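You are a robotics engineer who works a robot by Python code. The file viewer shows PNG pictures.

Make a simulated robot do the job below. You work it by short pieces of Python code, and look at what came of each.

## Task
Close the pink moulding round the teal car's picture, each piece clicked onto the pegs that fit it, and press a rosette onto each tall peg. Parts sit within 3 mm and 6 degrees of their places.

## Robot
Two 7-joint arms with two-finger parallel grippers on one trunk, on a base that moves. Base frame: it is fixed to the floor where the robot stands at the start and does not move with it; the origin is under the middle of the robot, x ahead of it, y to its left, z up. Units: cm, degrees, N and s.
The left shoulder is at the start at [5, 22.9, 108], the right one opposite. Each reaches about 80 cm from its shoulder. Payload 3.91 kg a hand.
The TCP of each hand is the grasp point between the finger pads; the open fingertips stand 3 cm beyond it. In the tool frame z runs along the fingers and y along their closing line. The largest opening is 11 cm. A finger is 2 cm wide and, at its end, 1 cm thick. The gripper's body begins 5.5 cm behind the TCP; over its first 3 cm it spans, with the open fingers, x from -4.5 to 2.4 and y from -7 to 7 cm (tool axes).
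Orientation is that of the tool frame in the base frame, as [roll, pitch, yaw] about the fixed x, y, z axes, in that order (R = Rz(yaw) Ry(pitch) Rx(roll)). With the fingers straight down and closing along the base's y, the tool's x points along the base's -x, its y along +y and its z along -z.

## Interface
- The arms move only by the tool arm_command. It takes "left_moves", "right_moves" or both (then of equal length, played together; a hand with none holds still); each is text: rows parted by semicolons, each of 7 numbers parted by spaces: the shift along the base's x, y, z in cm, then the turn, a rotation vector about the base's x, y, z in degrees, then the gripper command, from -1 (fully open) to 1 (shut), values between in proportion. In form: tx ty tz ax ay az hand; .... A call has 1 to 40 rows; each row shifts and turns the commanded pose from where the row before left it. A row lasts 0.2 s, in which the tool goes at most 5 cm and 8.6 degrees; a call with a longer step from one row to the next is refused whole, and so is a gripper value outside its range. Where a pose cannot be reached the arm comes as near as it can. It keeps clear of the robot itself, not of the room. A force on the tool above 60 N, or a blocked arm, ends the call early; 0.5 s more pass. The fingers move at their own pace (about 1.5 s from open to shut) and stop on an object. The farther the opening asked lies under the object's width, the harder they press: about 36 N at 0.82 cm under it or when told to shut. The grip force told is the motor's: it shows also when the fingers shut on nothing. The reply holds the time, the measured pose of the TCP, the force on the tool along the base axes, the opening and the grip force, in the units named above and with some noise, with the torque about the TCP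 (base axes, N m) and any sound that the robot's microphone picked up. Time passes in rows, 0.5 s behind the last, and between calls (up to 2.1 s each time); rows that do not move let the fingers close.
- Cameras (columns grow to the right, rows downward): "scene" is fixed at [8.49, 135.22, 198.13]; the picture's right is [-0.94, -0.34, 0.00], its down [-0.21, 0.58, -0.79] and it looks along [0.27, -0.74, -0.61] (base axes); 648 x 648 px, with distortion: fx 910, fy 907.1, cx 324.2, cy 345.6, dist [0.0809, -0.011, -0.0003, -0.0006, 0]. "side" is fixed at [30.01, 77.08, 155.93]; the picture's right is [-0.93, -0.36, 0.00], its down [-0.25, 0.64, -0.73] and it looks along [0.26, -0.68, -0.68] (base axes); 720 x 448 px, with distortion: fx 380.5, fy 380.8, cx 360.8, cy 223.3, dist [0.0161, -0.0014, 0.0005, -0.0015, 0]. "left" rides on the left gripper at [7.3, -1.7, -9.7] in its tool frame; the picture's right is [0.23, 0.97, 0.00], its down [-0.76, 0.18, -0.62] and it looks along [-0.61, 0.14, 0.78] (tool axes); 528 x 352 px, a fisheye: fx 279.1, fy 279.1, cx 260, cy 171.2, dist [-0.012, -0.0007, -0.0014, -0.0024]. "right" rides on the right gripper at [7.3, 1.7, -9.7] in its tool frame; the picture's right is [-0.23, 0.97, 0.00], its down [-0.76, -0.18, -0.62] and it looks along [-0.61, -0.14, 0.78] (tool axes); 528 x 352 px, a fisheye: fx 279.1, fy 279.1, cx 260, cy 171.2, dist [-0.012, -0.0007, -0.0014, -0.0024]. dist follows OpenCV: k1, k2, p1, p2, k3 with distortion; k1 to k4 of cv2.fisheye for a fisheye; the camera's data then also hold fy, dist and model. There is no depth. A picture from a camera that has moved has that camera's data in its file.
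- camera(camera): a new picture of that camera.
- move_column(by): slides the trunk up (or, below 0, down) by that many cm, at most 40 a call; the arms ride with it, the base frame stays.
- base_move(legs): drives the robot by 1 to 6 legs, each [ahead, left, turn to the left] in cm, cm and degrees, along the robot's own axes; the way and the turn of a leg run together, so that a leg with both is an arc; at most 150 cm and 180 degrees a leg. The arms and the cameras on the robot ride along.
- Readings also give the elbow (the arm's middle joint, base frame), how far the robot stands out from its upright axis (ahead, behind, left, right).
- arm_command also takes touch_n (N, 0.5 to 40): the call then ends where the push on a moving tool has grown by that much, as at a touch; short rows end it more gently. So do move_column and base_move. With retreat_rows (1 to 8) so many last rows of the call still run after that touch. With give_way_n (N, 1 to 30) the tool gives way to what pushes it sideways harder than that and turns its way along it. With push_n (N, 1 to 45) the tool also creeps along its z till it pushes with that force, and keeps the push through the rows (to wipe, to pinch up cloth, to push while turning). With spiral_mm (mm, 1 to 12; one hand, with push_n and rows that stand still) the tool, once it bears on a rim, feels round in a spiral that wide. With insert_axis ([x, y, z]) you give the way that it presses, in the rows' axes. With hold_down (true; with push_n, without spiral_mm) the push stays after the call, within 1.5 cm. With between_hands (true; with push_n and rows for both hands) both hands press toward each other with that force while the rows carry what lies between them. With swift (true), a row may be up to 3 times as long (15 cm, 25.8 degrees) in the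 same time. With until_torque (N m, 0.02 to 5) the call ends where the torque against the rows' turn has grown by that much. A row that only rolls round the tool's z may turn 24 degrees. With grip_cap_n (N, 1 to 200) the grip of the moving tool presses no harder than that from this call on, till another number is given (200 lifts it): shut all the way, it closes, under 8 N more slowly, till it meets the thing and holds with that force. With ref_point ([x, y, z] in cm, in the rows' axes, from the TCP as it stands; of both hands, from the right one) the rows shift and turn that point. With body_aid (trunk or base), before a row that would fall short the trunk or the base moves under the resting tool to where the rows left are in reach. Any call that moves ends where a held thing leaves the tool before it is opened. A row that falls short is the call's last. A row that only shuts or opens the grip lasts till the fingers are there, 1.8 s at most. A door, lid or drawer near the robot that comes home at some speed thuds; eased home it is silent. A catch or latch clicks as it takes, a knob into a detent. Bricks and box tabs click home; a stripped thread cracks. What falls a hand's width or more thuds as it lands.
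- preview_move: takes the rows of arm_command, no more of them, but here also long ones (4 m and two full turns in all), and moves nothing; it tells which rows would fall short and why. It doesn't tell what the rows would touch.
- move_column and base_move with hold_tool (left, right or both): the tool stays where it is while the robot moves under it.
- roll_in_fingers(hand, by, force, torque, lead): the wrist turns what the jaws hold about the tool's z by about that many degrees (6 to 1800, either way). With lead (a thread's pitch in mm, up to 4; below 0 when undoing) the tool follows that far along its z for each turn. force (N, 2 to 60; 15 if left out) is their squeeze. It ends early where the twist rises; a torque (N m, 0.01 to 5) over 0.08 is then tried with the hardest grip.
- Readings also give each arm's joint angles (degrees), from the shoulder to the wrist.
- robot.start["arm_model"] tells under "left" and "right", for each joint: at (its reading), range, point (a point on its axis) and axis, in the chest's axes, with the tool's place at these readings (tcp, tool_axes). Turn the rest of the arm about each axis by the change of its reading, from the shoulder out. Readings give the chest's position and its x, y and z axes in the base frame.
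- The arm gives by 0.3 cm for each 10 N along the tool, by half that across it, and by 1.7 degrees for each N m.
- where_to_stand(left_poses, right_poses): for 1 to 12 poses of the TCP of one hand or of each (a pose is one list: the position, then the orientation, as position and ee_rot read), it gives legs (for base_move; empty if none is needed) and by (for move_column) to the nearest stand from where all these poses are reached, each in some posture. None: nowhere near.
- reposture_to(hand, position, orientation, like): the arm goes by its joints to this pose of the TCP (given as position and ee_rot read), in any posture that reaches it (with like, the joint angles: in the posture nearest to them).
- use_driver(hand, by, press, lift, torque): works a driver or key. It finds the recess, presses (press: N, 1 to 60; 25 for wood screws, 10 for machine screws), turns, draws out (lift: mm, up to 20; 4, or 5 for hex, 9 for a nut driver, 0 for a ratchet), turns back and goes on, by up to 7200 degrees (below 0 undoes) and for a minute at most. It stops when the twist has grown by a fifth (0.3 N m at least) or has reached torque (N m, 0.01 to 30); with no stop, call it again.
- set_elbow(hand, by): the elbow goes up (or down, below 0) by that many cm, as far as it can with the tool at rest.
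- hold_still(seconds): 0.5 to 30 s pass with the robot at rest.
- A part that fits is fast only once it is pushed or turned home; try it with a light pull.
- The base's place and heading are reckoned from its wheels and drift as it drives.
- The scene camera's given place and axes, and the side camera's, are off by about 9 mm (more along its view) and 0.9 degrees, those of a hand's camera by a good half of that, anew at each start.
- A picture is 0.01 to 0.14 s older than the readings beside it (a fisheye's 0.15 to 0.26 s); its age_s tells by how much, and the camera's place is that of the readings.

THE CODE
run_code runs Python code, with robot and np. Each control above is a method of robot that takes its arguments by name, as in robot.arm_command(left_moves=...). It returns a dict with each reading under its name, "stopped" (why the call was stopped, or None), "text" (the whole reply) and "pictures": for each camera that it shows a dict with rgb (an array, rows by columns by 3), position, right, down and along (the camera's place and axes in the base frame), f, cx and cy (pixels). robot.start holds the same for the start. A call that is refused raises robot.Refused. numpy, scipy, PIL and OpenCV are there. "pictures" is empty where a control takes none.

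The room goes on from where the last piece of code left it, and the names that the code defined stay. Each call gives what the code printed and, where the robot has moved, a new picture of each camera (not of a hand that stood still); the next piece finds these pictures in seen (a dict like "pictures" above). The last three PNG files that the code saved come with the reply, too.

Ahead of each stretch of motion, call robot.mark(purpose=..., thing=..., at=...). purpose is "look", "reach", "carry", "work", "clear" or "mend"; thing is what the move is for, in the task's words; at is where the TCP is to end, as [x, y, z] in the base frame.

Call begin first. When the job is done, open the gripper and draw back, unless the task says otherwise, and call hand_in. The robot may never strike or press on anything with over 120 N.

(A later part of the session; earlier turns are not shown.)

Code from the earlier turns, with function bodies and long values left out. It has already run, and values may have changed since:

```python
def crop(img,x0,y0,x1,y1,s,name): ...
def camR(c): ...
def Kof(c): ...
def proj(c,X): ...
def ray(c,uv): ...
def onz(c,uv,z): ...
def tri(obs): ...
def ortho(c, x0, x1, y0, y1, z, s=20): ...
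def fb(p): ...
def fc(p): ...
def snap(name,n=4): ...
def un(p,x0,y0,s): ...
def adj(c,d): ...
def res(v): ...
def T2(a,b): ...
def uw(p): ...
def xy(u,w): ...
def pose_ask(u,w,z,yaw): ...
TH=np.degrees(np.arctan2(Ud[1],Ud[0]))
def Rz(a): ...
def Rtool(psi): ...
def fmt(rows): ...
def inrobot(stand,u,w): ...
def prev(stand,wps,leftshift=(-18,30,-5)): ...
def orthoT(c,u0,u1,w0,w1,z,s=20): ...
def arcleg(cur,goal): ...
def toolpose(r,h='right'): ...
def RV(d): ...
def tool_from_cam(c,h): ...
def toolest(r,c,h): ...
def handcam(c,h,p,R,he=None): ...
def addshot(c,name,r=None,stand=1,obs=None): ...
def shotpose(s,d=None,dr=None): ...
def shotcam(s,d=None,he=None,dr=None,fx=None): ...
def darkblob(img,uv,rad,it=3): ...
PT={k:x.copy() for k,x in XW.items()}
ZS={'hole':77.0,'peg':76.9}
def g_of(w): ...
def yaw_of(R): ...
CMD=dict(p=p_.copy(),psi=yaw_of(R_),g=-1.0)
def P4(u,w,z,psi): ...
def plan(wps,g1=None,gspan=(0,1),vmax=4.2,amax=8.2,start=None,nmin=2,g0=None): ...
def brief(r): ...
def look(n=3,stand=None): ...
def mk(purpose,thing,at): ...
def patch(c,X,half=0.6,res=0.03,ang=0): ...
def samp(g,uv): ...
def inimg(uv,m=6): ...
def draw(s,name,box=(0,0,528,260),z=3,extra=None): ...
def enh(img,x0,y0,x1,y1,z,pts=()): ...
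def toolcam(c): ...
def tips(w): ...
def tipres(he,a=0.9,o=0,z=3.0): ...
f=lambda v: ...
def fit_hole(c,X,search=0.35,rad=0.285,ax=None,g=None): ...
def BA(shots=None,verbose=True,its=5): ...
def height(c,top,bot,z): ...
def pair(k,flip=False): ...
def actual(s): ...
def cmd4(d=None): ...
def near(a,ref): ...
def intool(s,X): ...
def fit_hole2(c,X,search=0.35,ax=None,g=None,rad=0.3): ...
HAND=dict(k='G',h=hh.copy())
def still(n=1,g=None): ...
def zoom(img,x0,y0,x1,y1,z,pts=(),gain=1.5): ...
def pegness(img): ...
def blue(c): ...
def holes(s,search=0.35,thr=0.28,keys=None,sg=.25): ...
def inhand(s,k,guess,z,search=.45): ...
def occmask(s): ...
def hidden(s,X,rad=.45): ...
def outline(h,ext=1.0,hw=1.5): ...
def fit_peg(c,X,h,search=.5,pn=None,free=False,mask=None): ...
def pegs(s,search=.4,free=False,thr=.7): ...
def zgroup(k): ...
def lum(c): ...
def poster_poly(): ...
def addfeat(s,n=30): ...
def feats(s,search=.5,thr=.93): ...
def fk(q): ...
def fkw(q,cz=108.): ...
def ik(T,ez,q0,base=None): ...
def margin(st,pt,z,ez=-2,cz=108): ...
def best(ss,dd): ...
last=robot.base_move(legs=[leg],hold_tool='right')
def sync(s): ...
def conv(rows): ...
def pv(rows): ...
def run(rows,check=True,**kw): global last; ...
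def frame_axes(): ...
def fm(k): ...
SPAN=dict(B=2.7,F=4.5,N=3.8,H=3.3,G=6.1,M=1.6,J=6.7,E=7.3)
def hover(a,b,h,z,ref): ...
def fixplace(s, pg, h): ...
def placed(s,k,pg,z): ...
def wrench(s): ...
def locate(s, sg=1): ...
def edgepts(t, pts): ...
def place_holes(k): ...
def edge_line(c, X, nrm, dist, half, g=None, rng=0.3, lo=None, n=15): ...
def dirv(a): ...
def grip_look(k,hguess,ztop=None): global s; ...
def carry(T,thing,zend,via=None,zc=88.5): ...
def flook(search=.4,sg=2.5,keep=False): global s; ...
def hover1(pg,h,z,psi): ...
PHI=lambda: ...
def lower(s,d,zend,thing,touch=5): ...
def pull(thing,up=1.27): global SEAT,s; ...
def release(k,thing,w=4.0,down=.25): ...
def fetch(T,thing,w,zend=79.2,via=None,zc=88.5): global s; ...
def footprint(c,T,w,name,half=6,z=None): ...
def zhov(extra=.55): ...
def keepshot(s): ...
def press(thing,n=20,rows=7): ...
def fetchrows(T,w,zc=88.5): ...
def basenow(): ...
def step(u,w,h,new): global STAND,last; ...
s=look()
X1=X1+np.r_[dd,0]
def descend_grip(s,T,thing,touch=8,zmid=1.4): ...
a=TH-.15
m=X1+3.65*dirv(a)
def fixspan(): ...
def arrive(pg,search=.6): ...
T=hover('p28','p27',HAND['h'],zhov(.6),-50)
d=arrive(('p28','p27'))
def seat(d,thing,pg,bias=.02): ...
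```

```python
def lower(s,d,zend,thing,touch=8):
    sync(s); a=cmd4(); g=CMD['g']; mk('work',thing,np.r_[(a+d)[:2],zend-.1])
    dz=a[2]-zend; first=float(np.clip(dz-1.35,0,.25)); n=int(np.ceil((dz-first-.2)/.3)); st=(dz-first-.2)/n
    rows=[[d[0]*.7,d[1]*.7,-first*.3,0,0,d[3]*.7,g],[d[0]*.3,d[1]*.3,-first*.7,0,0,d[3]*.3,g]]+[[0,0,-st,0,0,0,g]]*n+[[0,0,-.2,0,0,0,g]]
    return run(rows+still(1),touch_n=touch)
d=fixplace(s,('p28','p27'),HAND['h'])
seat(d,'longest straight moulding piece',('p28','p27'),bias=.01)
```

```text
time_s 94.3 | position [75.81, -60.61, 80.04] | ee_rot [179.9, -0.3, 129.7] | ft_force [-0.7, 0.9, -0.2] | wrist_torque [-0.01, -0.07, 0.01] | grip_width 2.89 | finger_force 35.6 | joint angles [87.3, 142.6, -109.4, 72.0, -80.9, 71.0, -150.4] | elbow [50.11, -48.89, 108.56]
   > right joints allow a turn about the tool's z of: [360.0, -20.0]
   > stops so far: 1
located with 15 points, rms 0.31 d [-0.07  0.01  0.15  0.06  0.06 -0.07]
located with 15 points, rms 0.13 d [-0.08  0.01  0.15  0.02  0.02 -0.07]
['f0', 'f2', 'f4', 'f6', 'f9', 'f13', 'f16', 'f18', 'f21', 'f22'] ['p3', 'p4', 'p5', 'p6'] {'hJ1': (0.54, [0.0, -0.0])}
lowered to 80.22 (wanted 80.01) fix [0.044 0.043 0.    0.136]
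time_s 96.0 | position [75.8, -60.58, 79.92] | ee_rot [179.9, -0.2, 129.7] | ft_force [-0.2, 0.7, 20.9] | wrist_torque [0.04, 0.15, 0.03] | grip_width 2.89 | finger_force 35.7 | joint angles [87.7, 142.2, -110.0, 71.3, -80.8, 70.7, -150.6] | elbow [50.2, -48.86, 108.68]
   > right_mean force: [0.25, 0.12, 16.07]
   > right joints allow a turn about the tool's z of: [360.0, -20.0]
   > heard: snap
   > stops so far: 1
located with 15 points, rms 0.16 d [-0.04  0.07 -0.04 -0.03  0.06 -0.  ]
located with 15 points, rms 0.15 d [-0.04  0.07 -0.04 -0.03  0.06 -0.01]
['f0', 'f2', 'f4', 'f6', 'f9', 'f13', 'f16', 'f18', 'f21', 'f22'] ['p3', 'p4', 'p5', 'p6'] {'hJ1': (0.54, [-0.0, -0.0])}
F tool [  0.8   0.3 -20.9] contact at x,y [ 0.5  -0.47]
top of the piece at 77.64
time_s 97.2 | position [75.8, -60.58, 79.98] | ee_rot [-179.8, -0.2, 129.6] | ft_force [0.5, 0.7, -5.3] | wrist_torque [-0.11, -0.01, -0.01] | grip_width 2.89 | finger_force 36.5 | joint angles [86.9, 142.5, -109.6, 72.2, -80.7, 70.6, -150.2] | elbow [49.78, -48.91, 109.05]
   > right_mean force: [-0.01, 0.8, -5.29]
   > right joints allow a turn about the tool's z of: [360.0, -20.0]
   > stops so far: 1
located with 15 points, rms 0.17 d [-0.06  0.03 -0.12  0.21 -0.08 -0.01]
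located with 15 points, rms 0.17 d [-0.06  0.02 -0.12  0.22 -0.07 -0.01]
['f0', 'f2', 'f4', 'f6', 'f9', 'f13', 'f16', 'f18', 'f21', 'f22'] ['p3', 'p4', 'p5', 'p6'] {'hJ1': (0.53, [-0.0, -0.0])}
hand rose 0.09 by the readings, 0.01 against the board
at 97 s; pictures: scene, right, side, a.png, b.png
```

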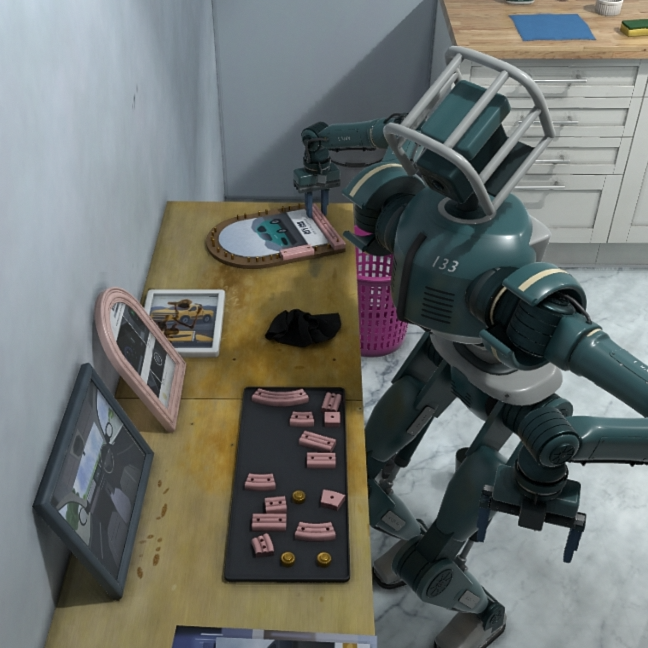

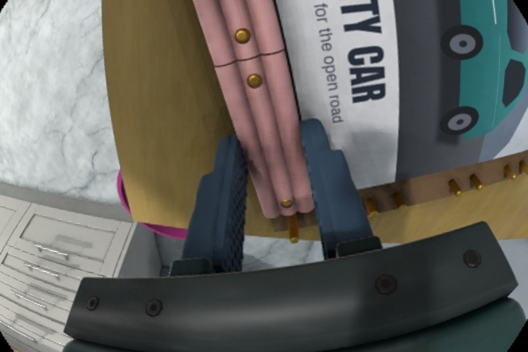

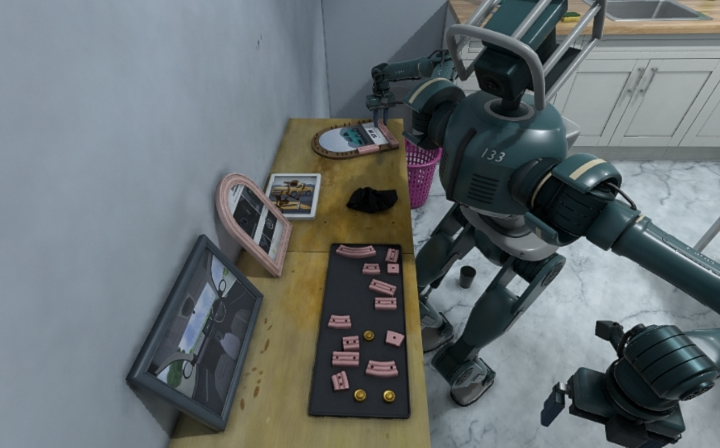

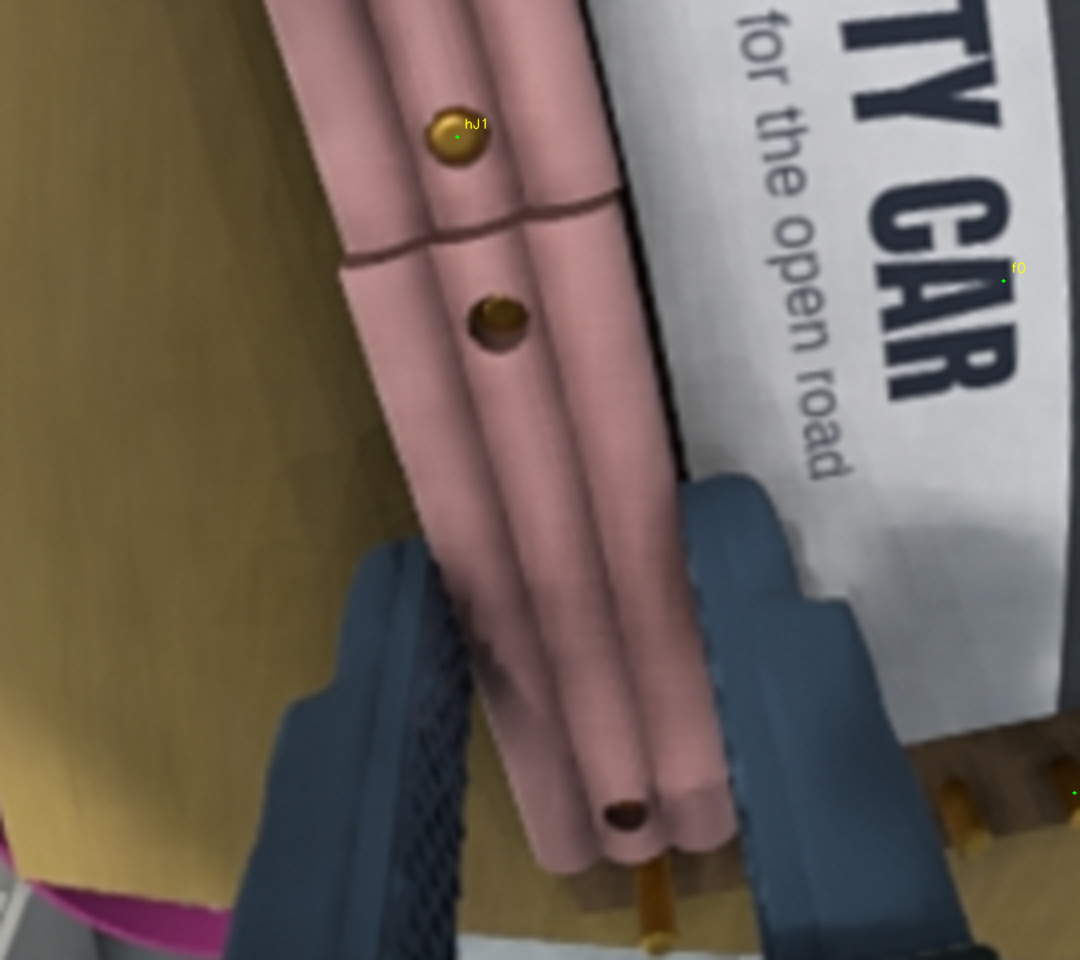

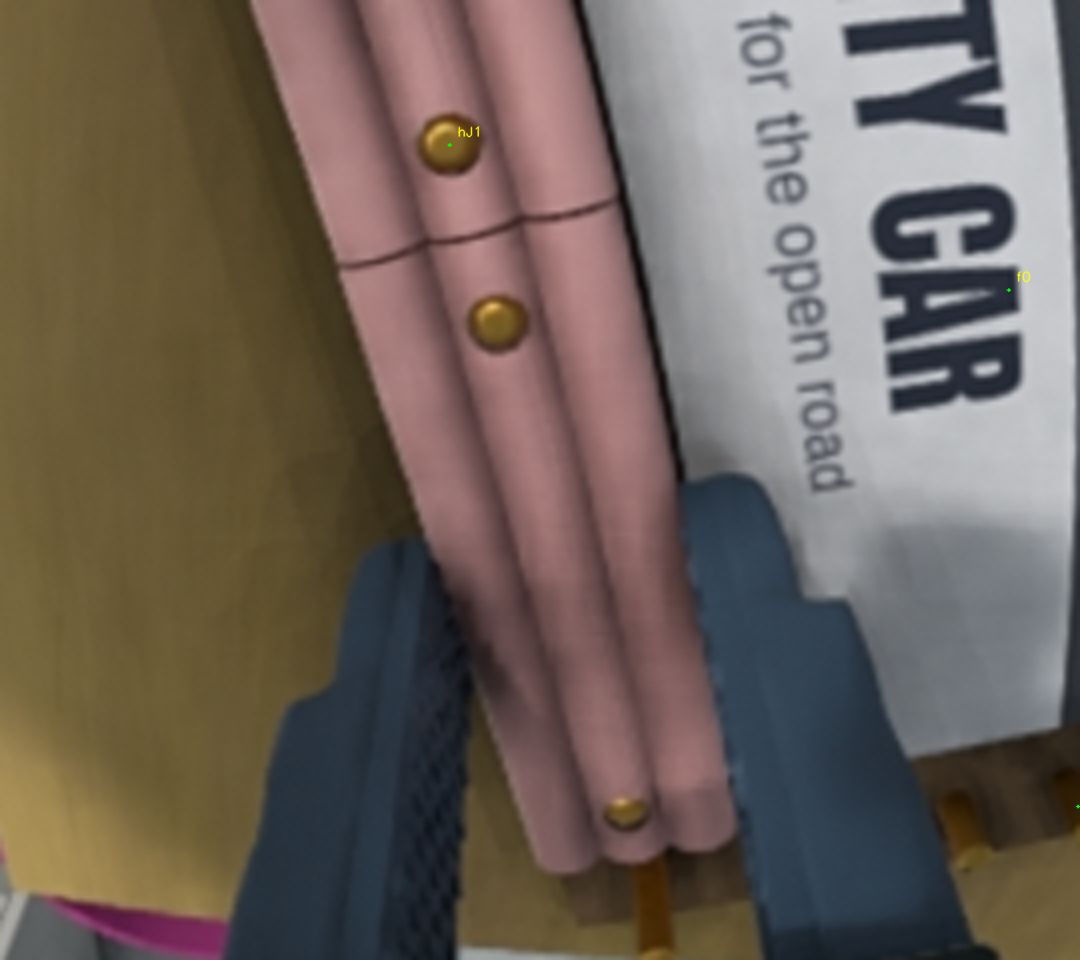

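```python
release('E','longest straight moulding piece',3.7,.3)
psi=TH+89.5; T=np.r_[(PT['D0']+1.32*dirv(psi))[:2],82.8,psi]
fetch(T,'second corner block',3.7)
c=shotcam(s); ee=[edge_line(c,PT['D0'],dirv(TH+a-.5),1.47,1.1) for a in(0,90,180,270)]; print(np.round(ee,3)); footprint(c,T,3.7,'a.png')
```

```text
time_s 97.9 | position [75.75, -60.58, 79.94] | ee_rot [-179.9, -0.2, 129.6] | ft_force [-1.1, 0.3, 0.1] | wrist_torque [0.04, 0.01, 0.03] | grip_width 3.69 | finger_force 0.1 | joint angles [87.0, 142.5, -109.8, 72.2, -80.7, 70.5, -150.2] | elbow [49.78, -48.91, 109.05]
   > right joints allow a turn about the tool's z of: [360.0, -20.0]
   > stops so far: 1
26 rows
time_s 103.6 | position [47.45, 12.47, 82.77] | ee_rot [179.9, -0.3, -71.0] | ft_force [-0.7, -0.3, -0.1] | wrist_torque [-0.02, 0.01, -0.02] | grip_width 3.69 | finger_force 0.1 | joint angles [71.7, 22.3, -87.1, 126.5, -105.8, 96.7, -134.4] | elbow [73.81, -1.86, 99.03]
   > right_mean force: [-0.07, 0.26, 0.05]
   > right joints allow a turn about the tool's z of: [310.0, -40.0]
   > stops so far: 1
{'A0': (0.49, [0.03, -0.17]), 'A1': (0.5, [0.09, -0.1]), 'B1': (0.57, [0.08, -0.11]), 'C0': (0.5, [0.09, -0.16]), 'C1': (0.48, [0.12, -0.15]), 'D0': (0.46, [0.08, -0.13]), 'F1': (0.48, [0.09, -0.21]), 'H0': (0.54, [0.1, -0.18]), 'H1': (0.5, [0.11, -0.21])}
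FR [ 72.919 -57.408   0.239]
cost 327.9 nobs 1130 right HE [ 0.18 -0.45  0.82  0.34  0.22  0.52] +- [0.05 0.03 0.08 0.04 0.05 0.09]
DR {0: [0.24, 0.22, -0.72], 1: [0.0, 0.0, 0.0], 2: [-0.03, 0.07, -0.29], 101: [-0.03, -0.03, -0.26], 3: [-0.06, -0.06, -0.11], 102: [-0.15, -0.09, -0.1]} Z {'hole': (76.86, 0.08), 'peg': (76.97, 0.08), 'post': (76.72, 0.08), 'tall': (77.35, 0.09), 'block': (76.93, 0.08), 'fhole': (77.71, 0.1), 'fblock': (77.68, 5.0)}
26 right 17 rms 0.16 d [-0.   -0.   -0.02  0.01  0.02  0.  ] []
27 right 9 rms 0.24 d [-0.04  0.04  0.04  0.03 -0.01 -0.  ] []
[[ 1.479 -0.227  0.008]
 [ 1.437 -0.569  0.013]
 [ 1.458 -0.663  0.009]
 [ 1.53  -0.277  0.079]]
at 104 s; pictures: scene, right, side, b.png, a.png
```

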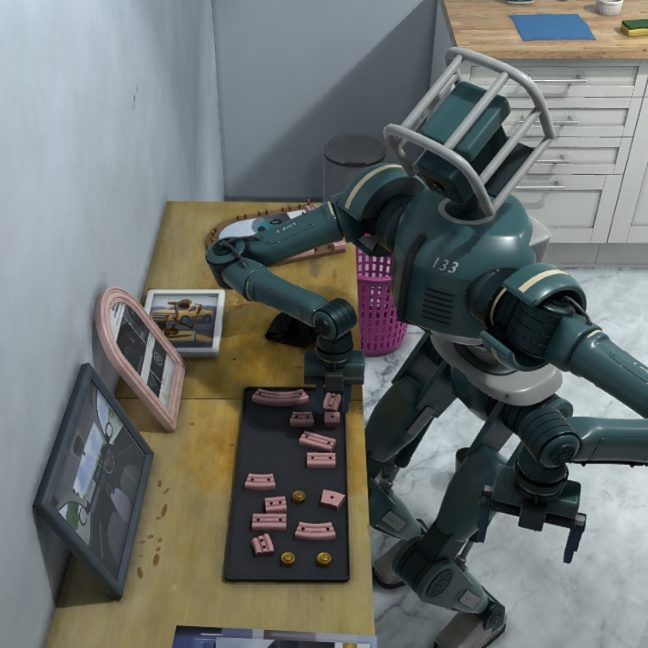

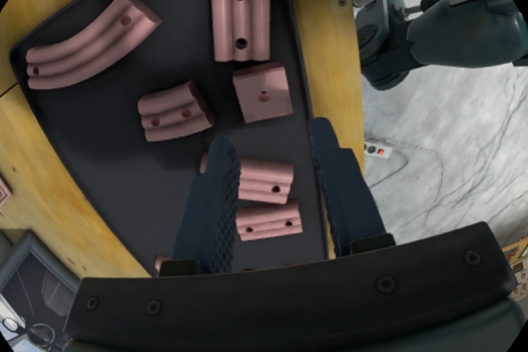

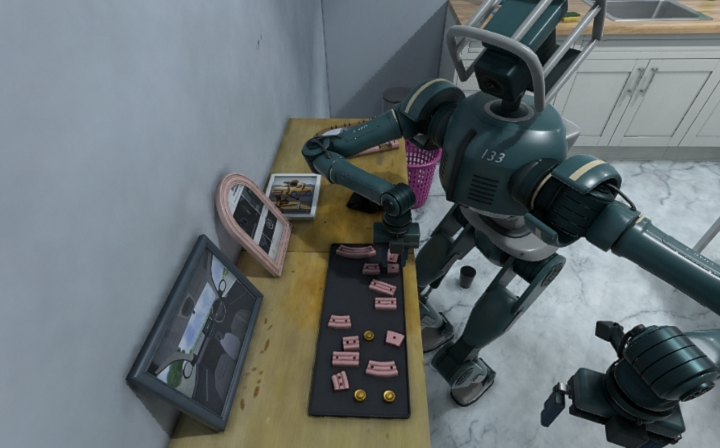

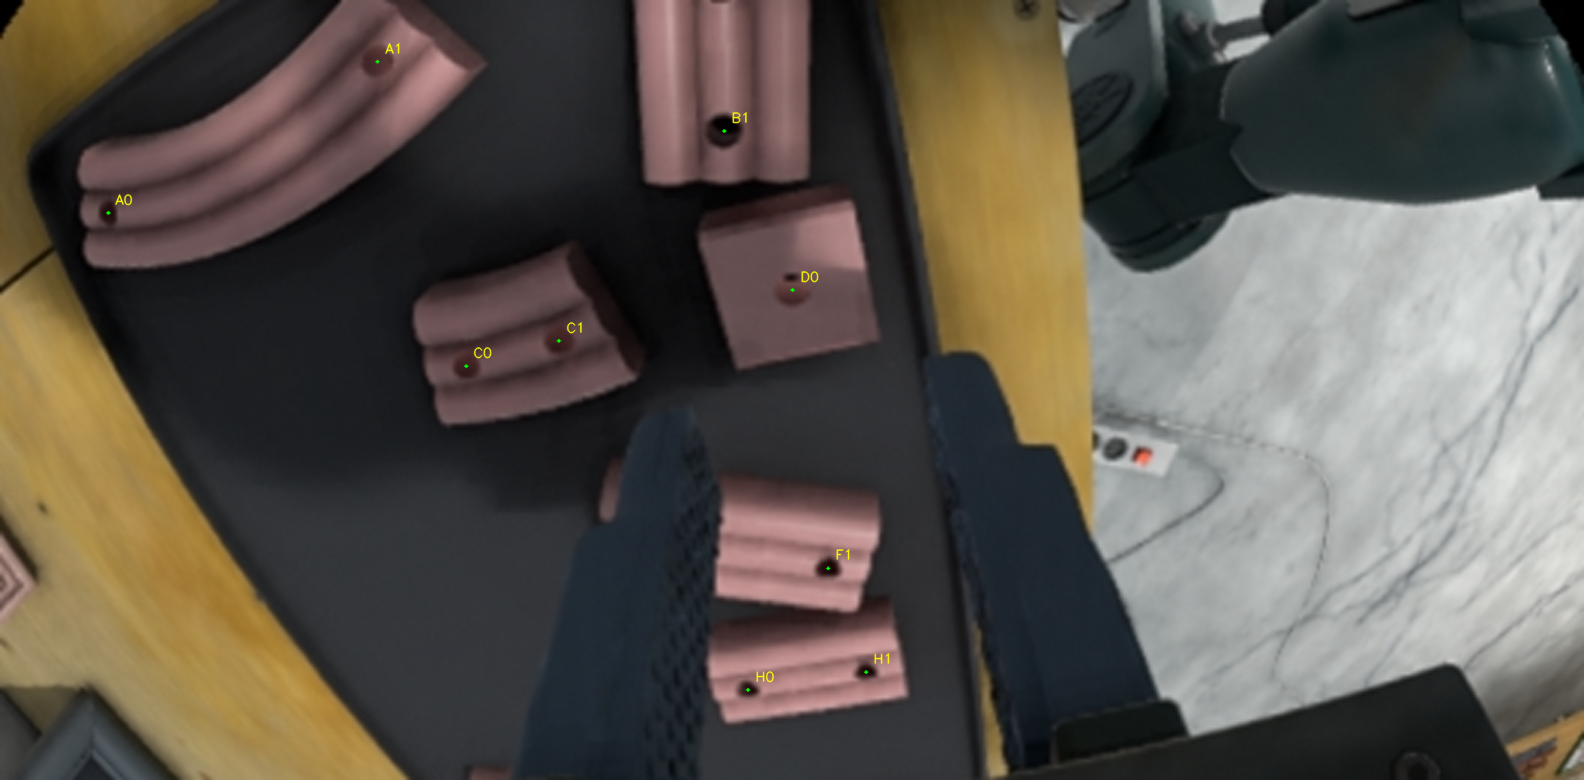

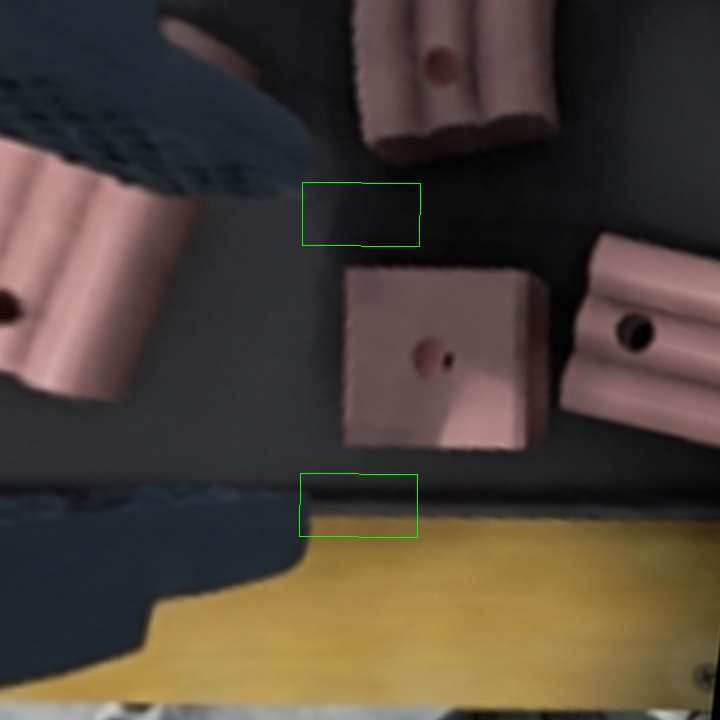

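```python
psi=TH+89.1
descend_grip(s,np.r_[(PT['D0']+1.34*dirv(psi))[:2],79.28,psi],'second corner block')
grip_look('D',[(1.34,0)]); tc=toolcam(s['c'])
e=[edge_line(tc,HAND['h'][0],dirv(a),1.43,1.1) for a in(0,180)]; print(np.round(e,3))
assert 2.7<last['right_grip_width']<3.0
sync(s)
T=hover1('p0',HAND['h'],82.9,PHI()-90); print(T)
carry(T,'second corner block',79.9); d=arrive(('p0',)); print(near(PHI()-90-actual(s)[3],0))
```

```text
time_s 106.1 | position [47.65, 12.49, 79.25] | ee_rot [179.8, -0.3, -71.5] | ft_force [0.1, 0.2, 0.7] | wrist_torque [-0.04, 0.01, 0.0] | grip_width 2.79 | finger_force 35.5 | joint angles [68.6, 22.9, -91.2, 124.5, -111.4, 93.4, -135.5] | elbow [73.57, -2.57, 97.4]
   > right_mean force: [0.11, -0.05, -0.04]
   > right joints allow a turn about the tool's z of: [320.0, -40.0]
   > stops so far: 1
D [ 1.279 -0.017  2.387] 0.4 0.29 [266.63 126.71]
5 landmarks; d [-0.01 -0.01  0.02  0.06  0.02 -0.04] span 0.0 None actual-cmd [ 0.04  0.04  0.03 -0.02]
[[ 1.434  1.141  0.094]
 [ 1.367 -0.061  0.011]]
[ 80.44315312 -66.46959263  82.9        -50.37337834]
27 rows
time_s 112.0 | position [80.56, -66.18, 82.98] | ee_rot [180.0, -0.2, 129.9] | ft_force [-0.6, -1.0, -0.6] | wrist_torque [-0.02, -0.02, 0.01] | grip_width 2.79 | finger_force 35.8 | joint angles [88.0, 127.1, -109.8, 41.0, -72.7, 77.3, -166.4] | elbow [58.41, -47.75, 107.93]
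   > right_mean force: [0.13, -0.16, -0.28]
   > right joints allow a turn about the tool's z of: [350.0, 0.0]
   > stops so far: 1
located with 8 points, rms 0.21 d [ 0.16 -0.   -0.14  0.03 -0.02  0.16]
located with 7 points, rms 0.22 d [ 0.15 -0.   -0.12  0.06 -0.03  0.13]
[] ['p1', 'p2', 'p3', 'p4', 'p5', 'p6'] {'hE1': (0.54, [-0.01, 0.0])}
FR [ 72.916 -57.406   0.236]
cost 334.2 nobs 1156 right HE [ 0.18 -0.45  0.82  0.34  0.21  0.52] +- [0.05 0.03 0.08 0.04 0.05 0.09]
DR {0: [0.24, 0.23, -0.73], 1: [0.0, 0.0, 0.0], 2: [-0.03, 0.07, -0.29], 101: [-0.03, -0.03, -0.26], 3: [-0.07, -0.05, -0.12], 102: [-0.15, -0.09, -0.1], 103: [-0.05, -0.13, -0.05]} Z {'hole': (76.87, 0.08), 'peg': (76.98, 0.08), 'post': (76.73, 0.08), 'tall': (77.36, 0.09), 'block': (76.94, 0.08), 'fhole': (77.72, 0.1), 'fblock': (77.68, 5.0)}
28 right 5 rms 0.2 d [-0.01 -0.02  0.02  0.06  0.02 -0.04] []
29 right 8 rms 0.14 d [-0.   -0.   -0.04 -0.01  0.01  0.  ] []
fix [-0.082 -0.038  0.     0.   ] actual-cmd [0.09 0.03 0.06 0.18]
D [ 1.344 -0.013  2.387] 0.55 0.34 [266.43 125.49]
-0.18474111932801662
at 112 s; pictures: scene, right, side, b.png, a.png
```

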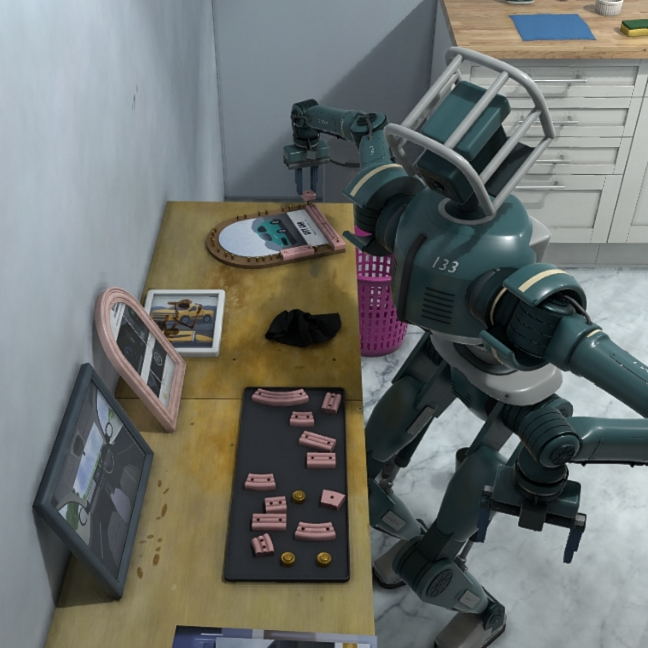

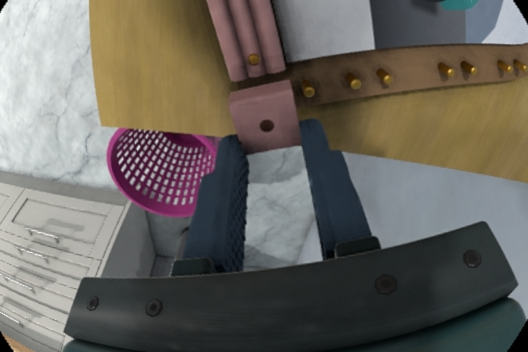

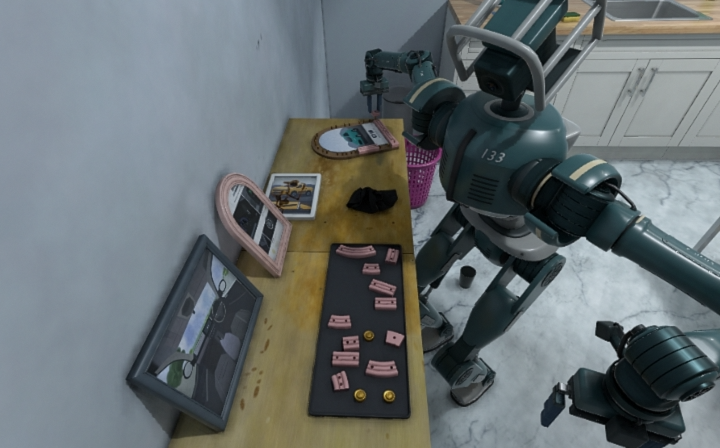

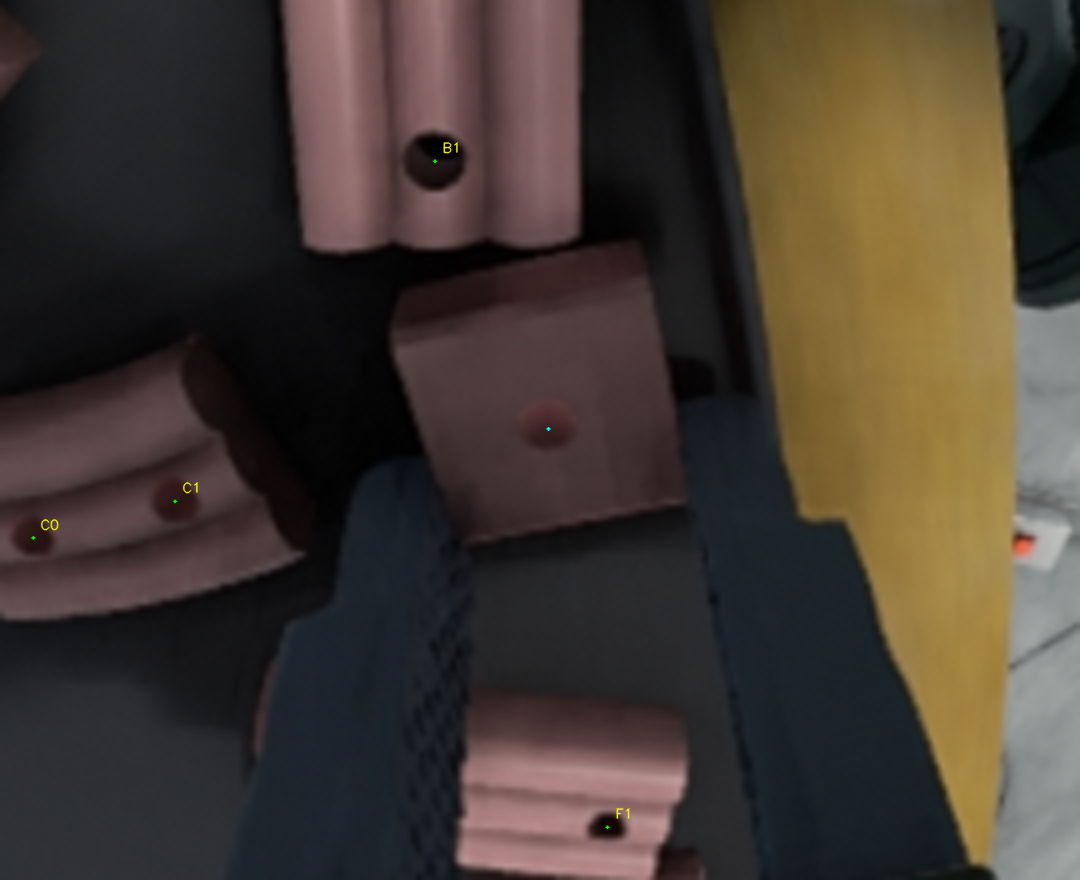

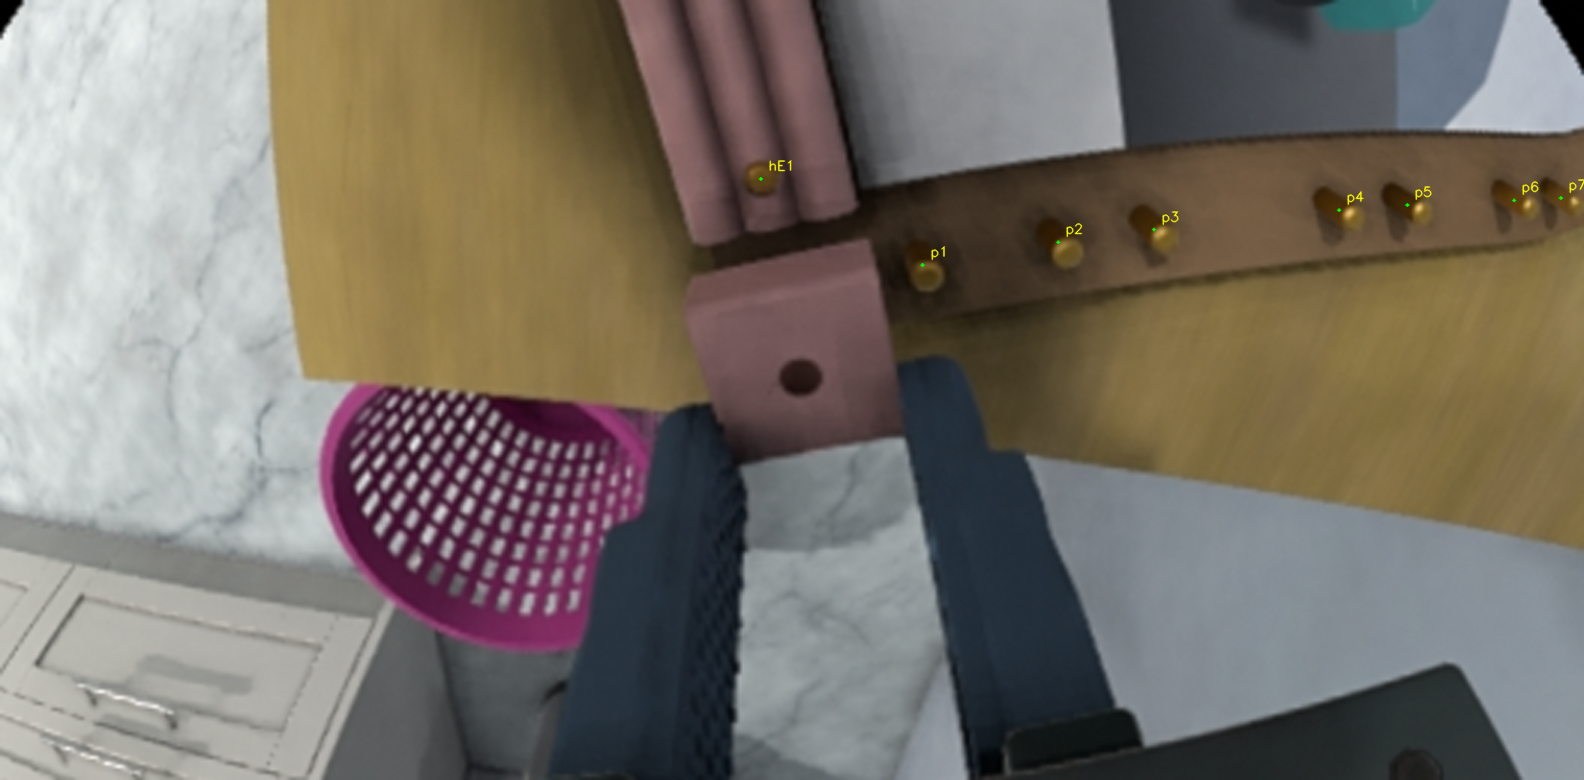

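```python
HAND['h']=inhand(s,'D',HAND['h'],HAND['h'][0,2],.2); tc=toolcam(s['c'])
print(edge_line(tc,HAND['h'][0]+[0,0,1.19],dirv(0),1.5,1.1,rng=.15), edge_line(shotcam(s),np.r_[fm('p28')[:2],77.65],dirv(PHI()-90),.97,1.2,rng=.2))
d=fixplace(s,('p0',),HAND['h']); d[3]=near(PHI()-90-actual(s)[3],0); print(d)
seat(d,'second corner block',('p0',),bias=.025)
```

```text
D [ 1.344 -0.013  2.387] 0.55 0.34 [266.43 125.49]
(np.float64(1.5816031640735593), np.float64(0.16799287670020757), np.float64(0.008395215572046316)) (np.float64(0.9824009227951859), np.float64(0.1870953415919353), np.float64(0.029295249451629948))
[-0.04343358 -0.09085472  0.         -0.18474112]
time_s 114.6 | position [80.58, -66.27, 80.14] | ee_rot [-180.0, -0.5, 129.8] | ft_force [1.4, -0.3, 1.9] | wrist_torque [0.08, 0.05, -0.01] | grip_width 2.79 | finger_force 36.2 | joint angles [93.4, 125.7, -115.0, 37.7, -73.2, 75.4, -167.9] | elbow [58.91, -46.79, 106.18]
   > right joints allow a turn about the tool's z of: [350.0, 0.0]
   > heard: snap
   > stops so far: 1
located with 4 points, rms 0.00 d [0. 0. 0. 0. 0. 0.]
located with 4 points, rms 0.15 d [ 0.01  0.01  0.02  0.   -0.    0.03]
[] ['p2', 'p3', 'p4', 'p5'] {}
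lowered to 80.15 (wanted 80.13) fix [ 0.037 -0.009  0.     0.   ]
time_s 116.3 | position [80.57, -66.26, 80.12] | ee_rot [179.9, 0.0, 129.8] | ft_force [-0.7, -0.7, 19.9] | wrist_torque [0.03, 0.04, 0.03] | grip_width 2.79 | finger_force 36.4 | joint angles [93.9, 125.6, -115.3, 37.3, -73.3, 75.1, -168.1] | elbow [58.95, -46.98, 106.1]
   > right_mean force: [0.88, -1.43, 16.5]
   > right joints allow a turn about the tool's z of: [350.0, 0.0]
   > stops so far: 1
located with 4 points, rms 0.00 d [0. 0. 0. 0. 0. 0.]
located with 4 points, rms 0.14 d [ 0.01  0.01 -0.07  0.   -0.   -0.02]
[] ['p2', 'p3', 'p4', 'p5'] {}
F tool [ -0.1  -1.  -19.9] contact at x,y [0.26 0.09]
top of the piece at 77.74
NO SNAP
at 116 s; pictures: scene, right, side, a.png, b.png
```

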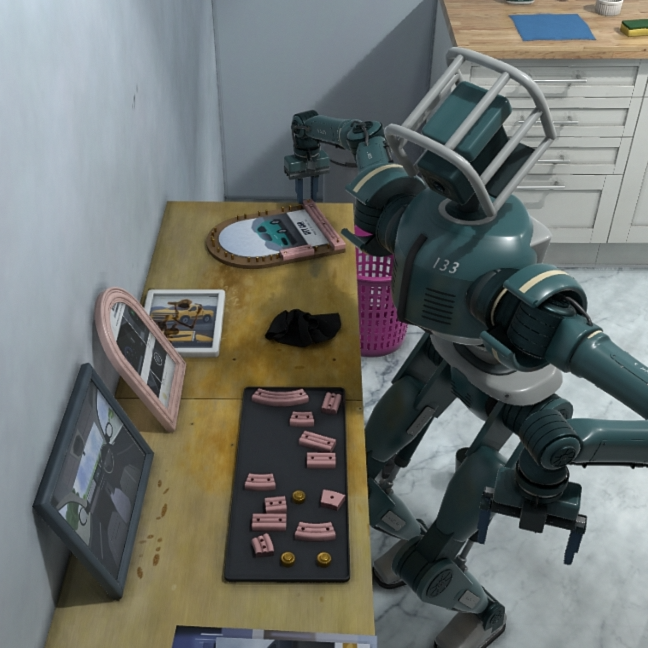

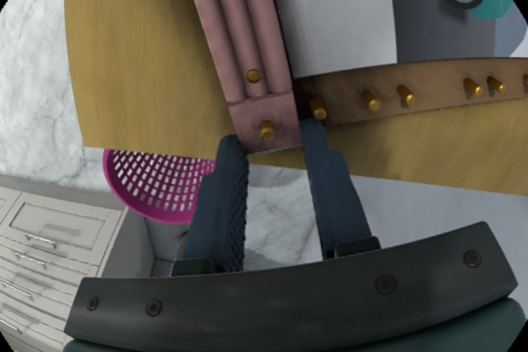

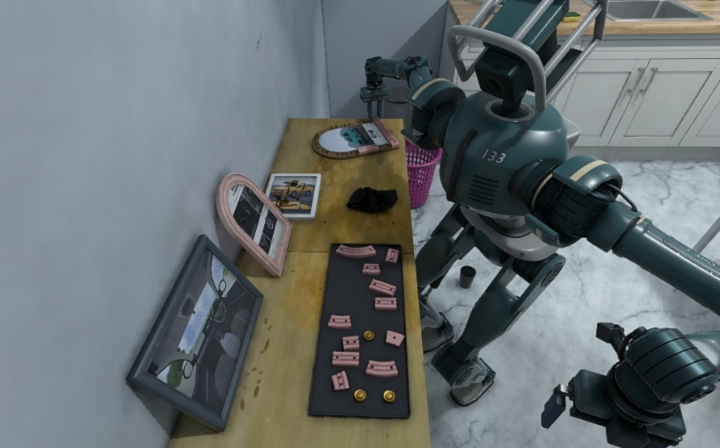

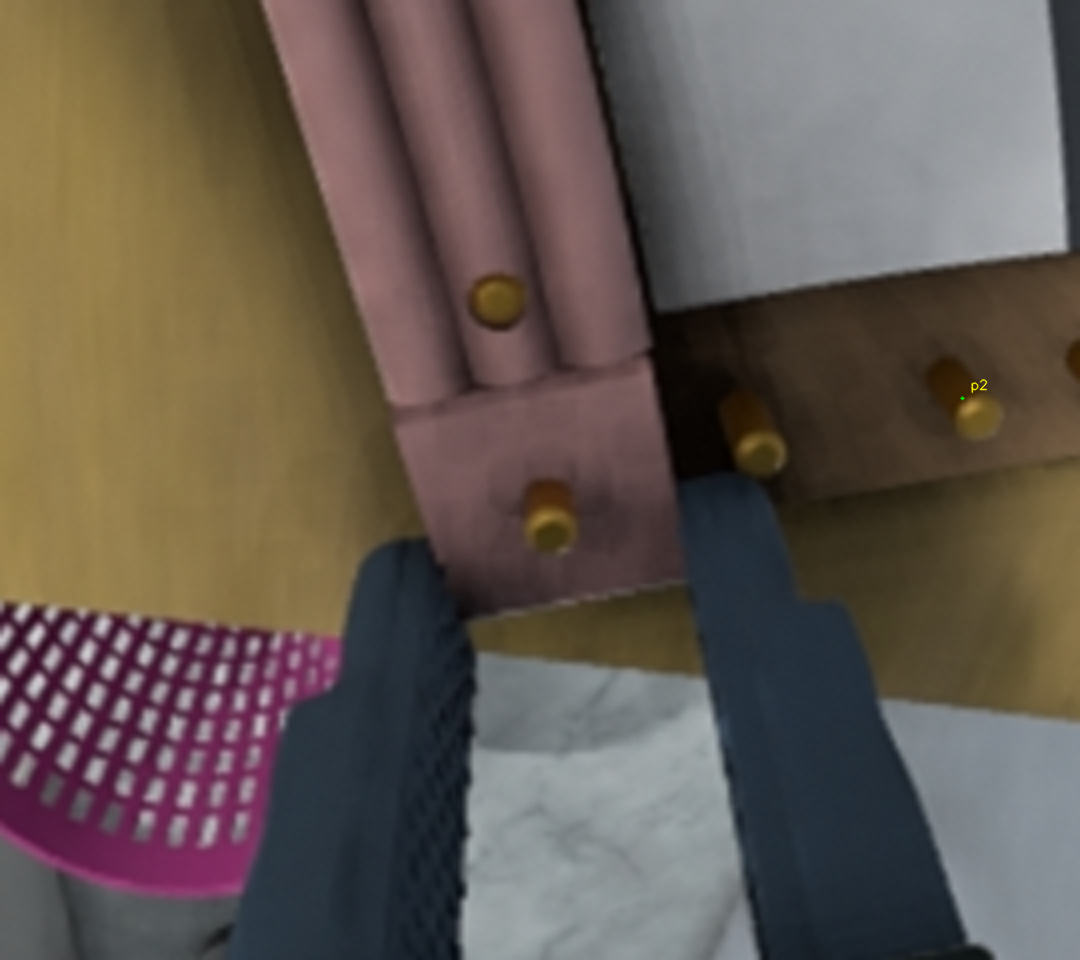

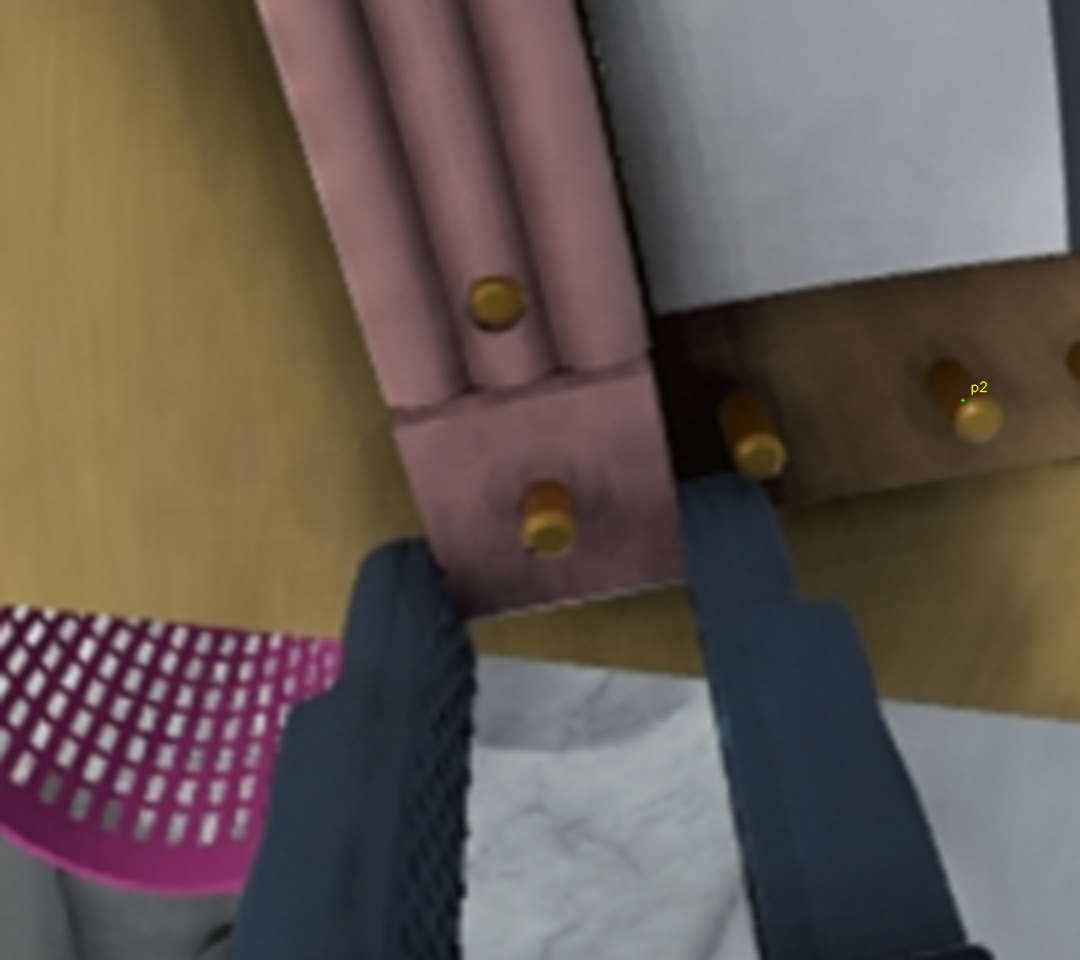

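```python
def held_ok(): 
    f=last['right_mean force'][2] if 'right_mean force' in last else last['right_ft_force'][2]
    print('pull',f); return f<-1.5
pull('second corner block',1.2); assert held_ok()
release('D','second corner block',3.6,.3)
def pairpsi(k,ref):
    m,a=pair(k); flip=abs(near(a,ref)-ref)>90
    return m,near(a+180*flip,ref),flip
m,a,fl=pairpsi('B',TH-103); T=np.r_[m[:2],82.8,a]
fetch(T,'short straight moulding piece',3.8); footprint(shotcam(s),T,3.8,'a.png')
```

```text
time_s 117.5 | position [80.73, -66.39, 80.27] | ee_rot [179.9, -0.1, 129.9] | ft_force [0.7, 3.0, -4.7] | wrist_torque [-0.16, -0.02, -0.04] | grip_width 2.79 | finger_force 36.5 | joint angles [92.5, 126.2, -114.5, 38.8, -73.1, 74.9, -167.4] | elbow [58.74, -47.07, 106.26]
   > right_mean force: [0.06, 1.62, -4.89]
   > right joints allow a turn about the tool's z of: [350.0, 0.0]
   > stops so far: 1
located with 6 points, rms 0.96 d [-0.06  0.11 -0.16 -0.23  0.02  0.07]
located with 5 points, rms 0.19 d [-0.07  0.09 -0.22  0.1   0.01  0.06]
[] ['p2', 'p3', 'p4', 'p5'] {}
hand rose 0.15 by the readings, -0.01 against the board
pull -4.89
time_s 118.4 | position [80.6, -66.37, 80.18] | ee_rot [179.9, -0.3, 129.5] | ft_force [-0.1, 0.7, 0.6] | wrist_torque [0.03, 0.03, 0.01] | grip_width 3.6 | finger_force 0.0 | joint angles [93.1, 125.9, -114.9, 38.0, -73.0, 75.2, -167.5] | elbow [58.61, -46.94, 106.12]
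   > right joints allow a turn about the tool's z of: [350.0, 0.0]
   > stops so far: 1
26 rows
Traceback (most recent call last):
  File "code65", line 11, in <module>
    fetch(T,'short straight moulding piece',3.8); footprint(shotcam(s),T,3.8,'a.png')
    ~~~~~^^^^^^^^^^^^^^^^^^^^^^^^^^^^^^^^^^^^^^^
  File "code51", line 9, in fetch
    run(rows+still(2,g_of(w))); s=look(); print(holes(s,.5)); BA(); sync(s); draw(s,'b.png'); return s
    ~~~^^^^^^^^^^^^^^^^^^^^^^^
  File "code32", line 12, in run
    if t!='every row is in reach': raise Exception(t)
                                   ^^^^^^^^^^^^^^^^^^
Exception: right hand would fall short: row 20, 21 (row 20: joint 4 at its end (1 is at the shoulder); short by 1.0 cm and 0.0 degrees; another posture of the arm reaches the last pose; with body_aid the robot looks for a place from which the rows are in reach)
at 118 s; pictures: scene, right, side
```

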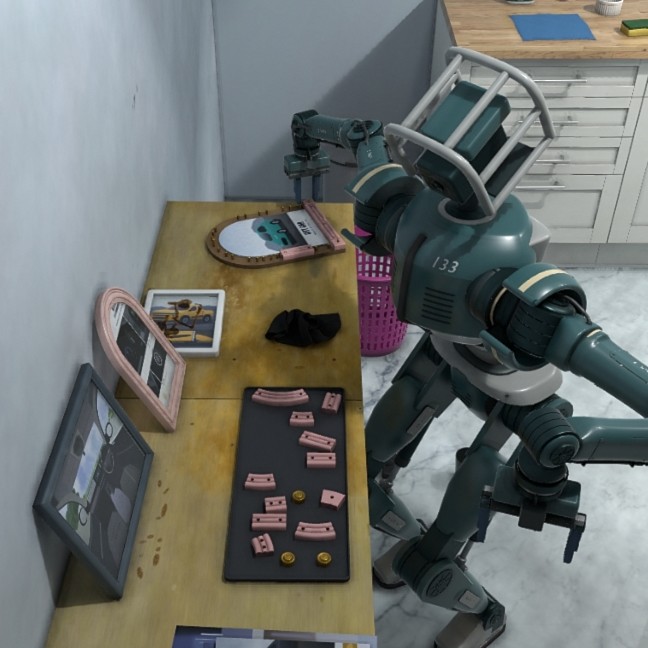

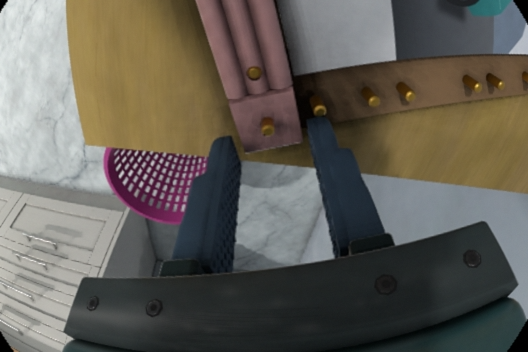

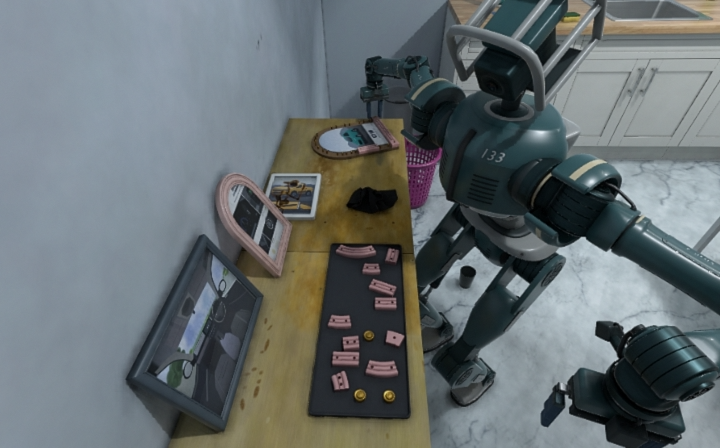

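```python
def shoulder():
    b=basenow(); return b[:2]+Rz(b[2])[:2,:2]@np.array([5,-22.9])
def vias(a,T,zc=88.5):
    sh=shoulder(); pa=a[:2]-sh; pt=T[:2]-sh; aa=np.degrees(np.arctan2(pa[1],pa[0])); at=np.degrees(np.arctan2(pt[1],pt[0])); ra,rt=np.linalg.norm(pa),np.linalg.norm(pt); out=[]
    line=lambda f: 1/((1-f)/ra+f/rt)
    angs=[aa+(at-aa)*f for f in(.2,.5,.8)]; P_=[]
    for an in angs:
        e=dirv(an)[:2]; n=np.array([-(pt-pa)[1],(pt-pa)[0]]); rl=(n@pa)/(n@e)
        P_.append(sh+e*max(rl,29/max(np.cos(np.radians(an-(aa+at)/2))**.35,.3) if min(ra,rt)>32 else rl,28))
    Ls=np.cumsum([np.linalg.norm(x) for x in np.diff([a[:2]]+P_+[T[:2]],axis=0)])
    return [np.r_[p,zc,a[3]+(T[3]-a[3])*l/Ls[-1]] for p,l in zip(P_,Ls)]
def fetch(T,thing,w,zend=79.2,zc=88):
    global s
    T=np.array(T,float); a=cmd4(); v=vias(a,T,zc)
    rows=plan([a+[0,0,3.5,0]]+v+[T+[0,0,1.5,0],T],g_of(w),gspan=(.3,.8)); mk('reach',thing,np.r_[T[:2],zend]); print(len(rows),'rows',np.round(uw(np.array(v))).tolist())
    run(rows+still(2,g_of(w))); s=look(); print(holes(s,.5)); BA(its=3); sync(s); draw(s,'b.png'); return s
def carry(T,thing,zend,zc=88):
    T=np.array(T,float); a=cmd4(); v=vias(a,T,zc)
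    rows=plan([a+[0,0,3.5,0]]+v+[T+[0,0,2.,0],T]); mk('carry',thing,np.r_[T[:2],zend]); print(len(rows),'rows',np.round(uw(np.array(v))).tolist())
    return run(rows+still(2))
fetch(T,'short straight moulding piece',3.8); footprint(shotcam(s),T,3.8,'a.png')
```

```text
27 rows [[17.0, -53.0], [25.0, -35.0], [19.0, -15.0]]
Traceback (most recent call last):
  File "code66", line 22, in <module>
    fetch(T,'short straight moulding piece',3.8); footprint(shotcam(s),T,3.8,'a.png')
    ~~~~~^^^^^^^^^^^^^^^^^^^^^^^^^^^^^^^^^^^^^^^
  File "code66", line 17, in fetch
    run(rows+still(2,g_of(w))); s=look(); print(holes(s,.5)); BA(its=3); sync(s); draw(s,'b.png'); return s
    ~~~^^^^^^^^^^^^^^^^^^^^^^^
  File "code32", line 12, in run
    if t!='every row is in reach': raise Exception(t)
                                   ^^^^^^^^^^^^^^^^^^
Exception: right hand would fall short: row 10, 11, 12, 13, 14, 20, 21, 22, 23, 24, 25, 26 (row 10: joint 2, 7 at its end (1 is at the shoulder); short by 3.9 cm and 1.0 degrees; another posture of the arm reaches the last pose; with body_aid the robot looks for a place from which the rows are in reach)
at 118 s; pictures: scene, side
```

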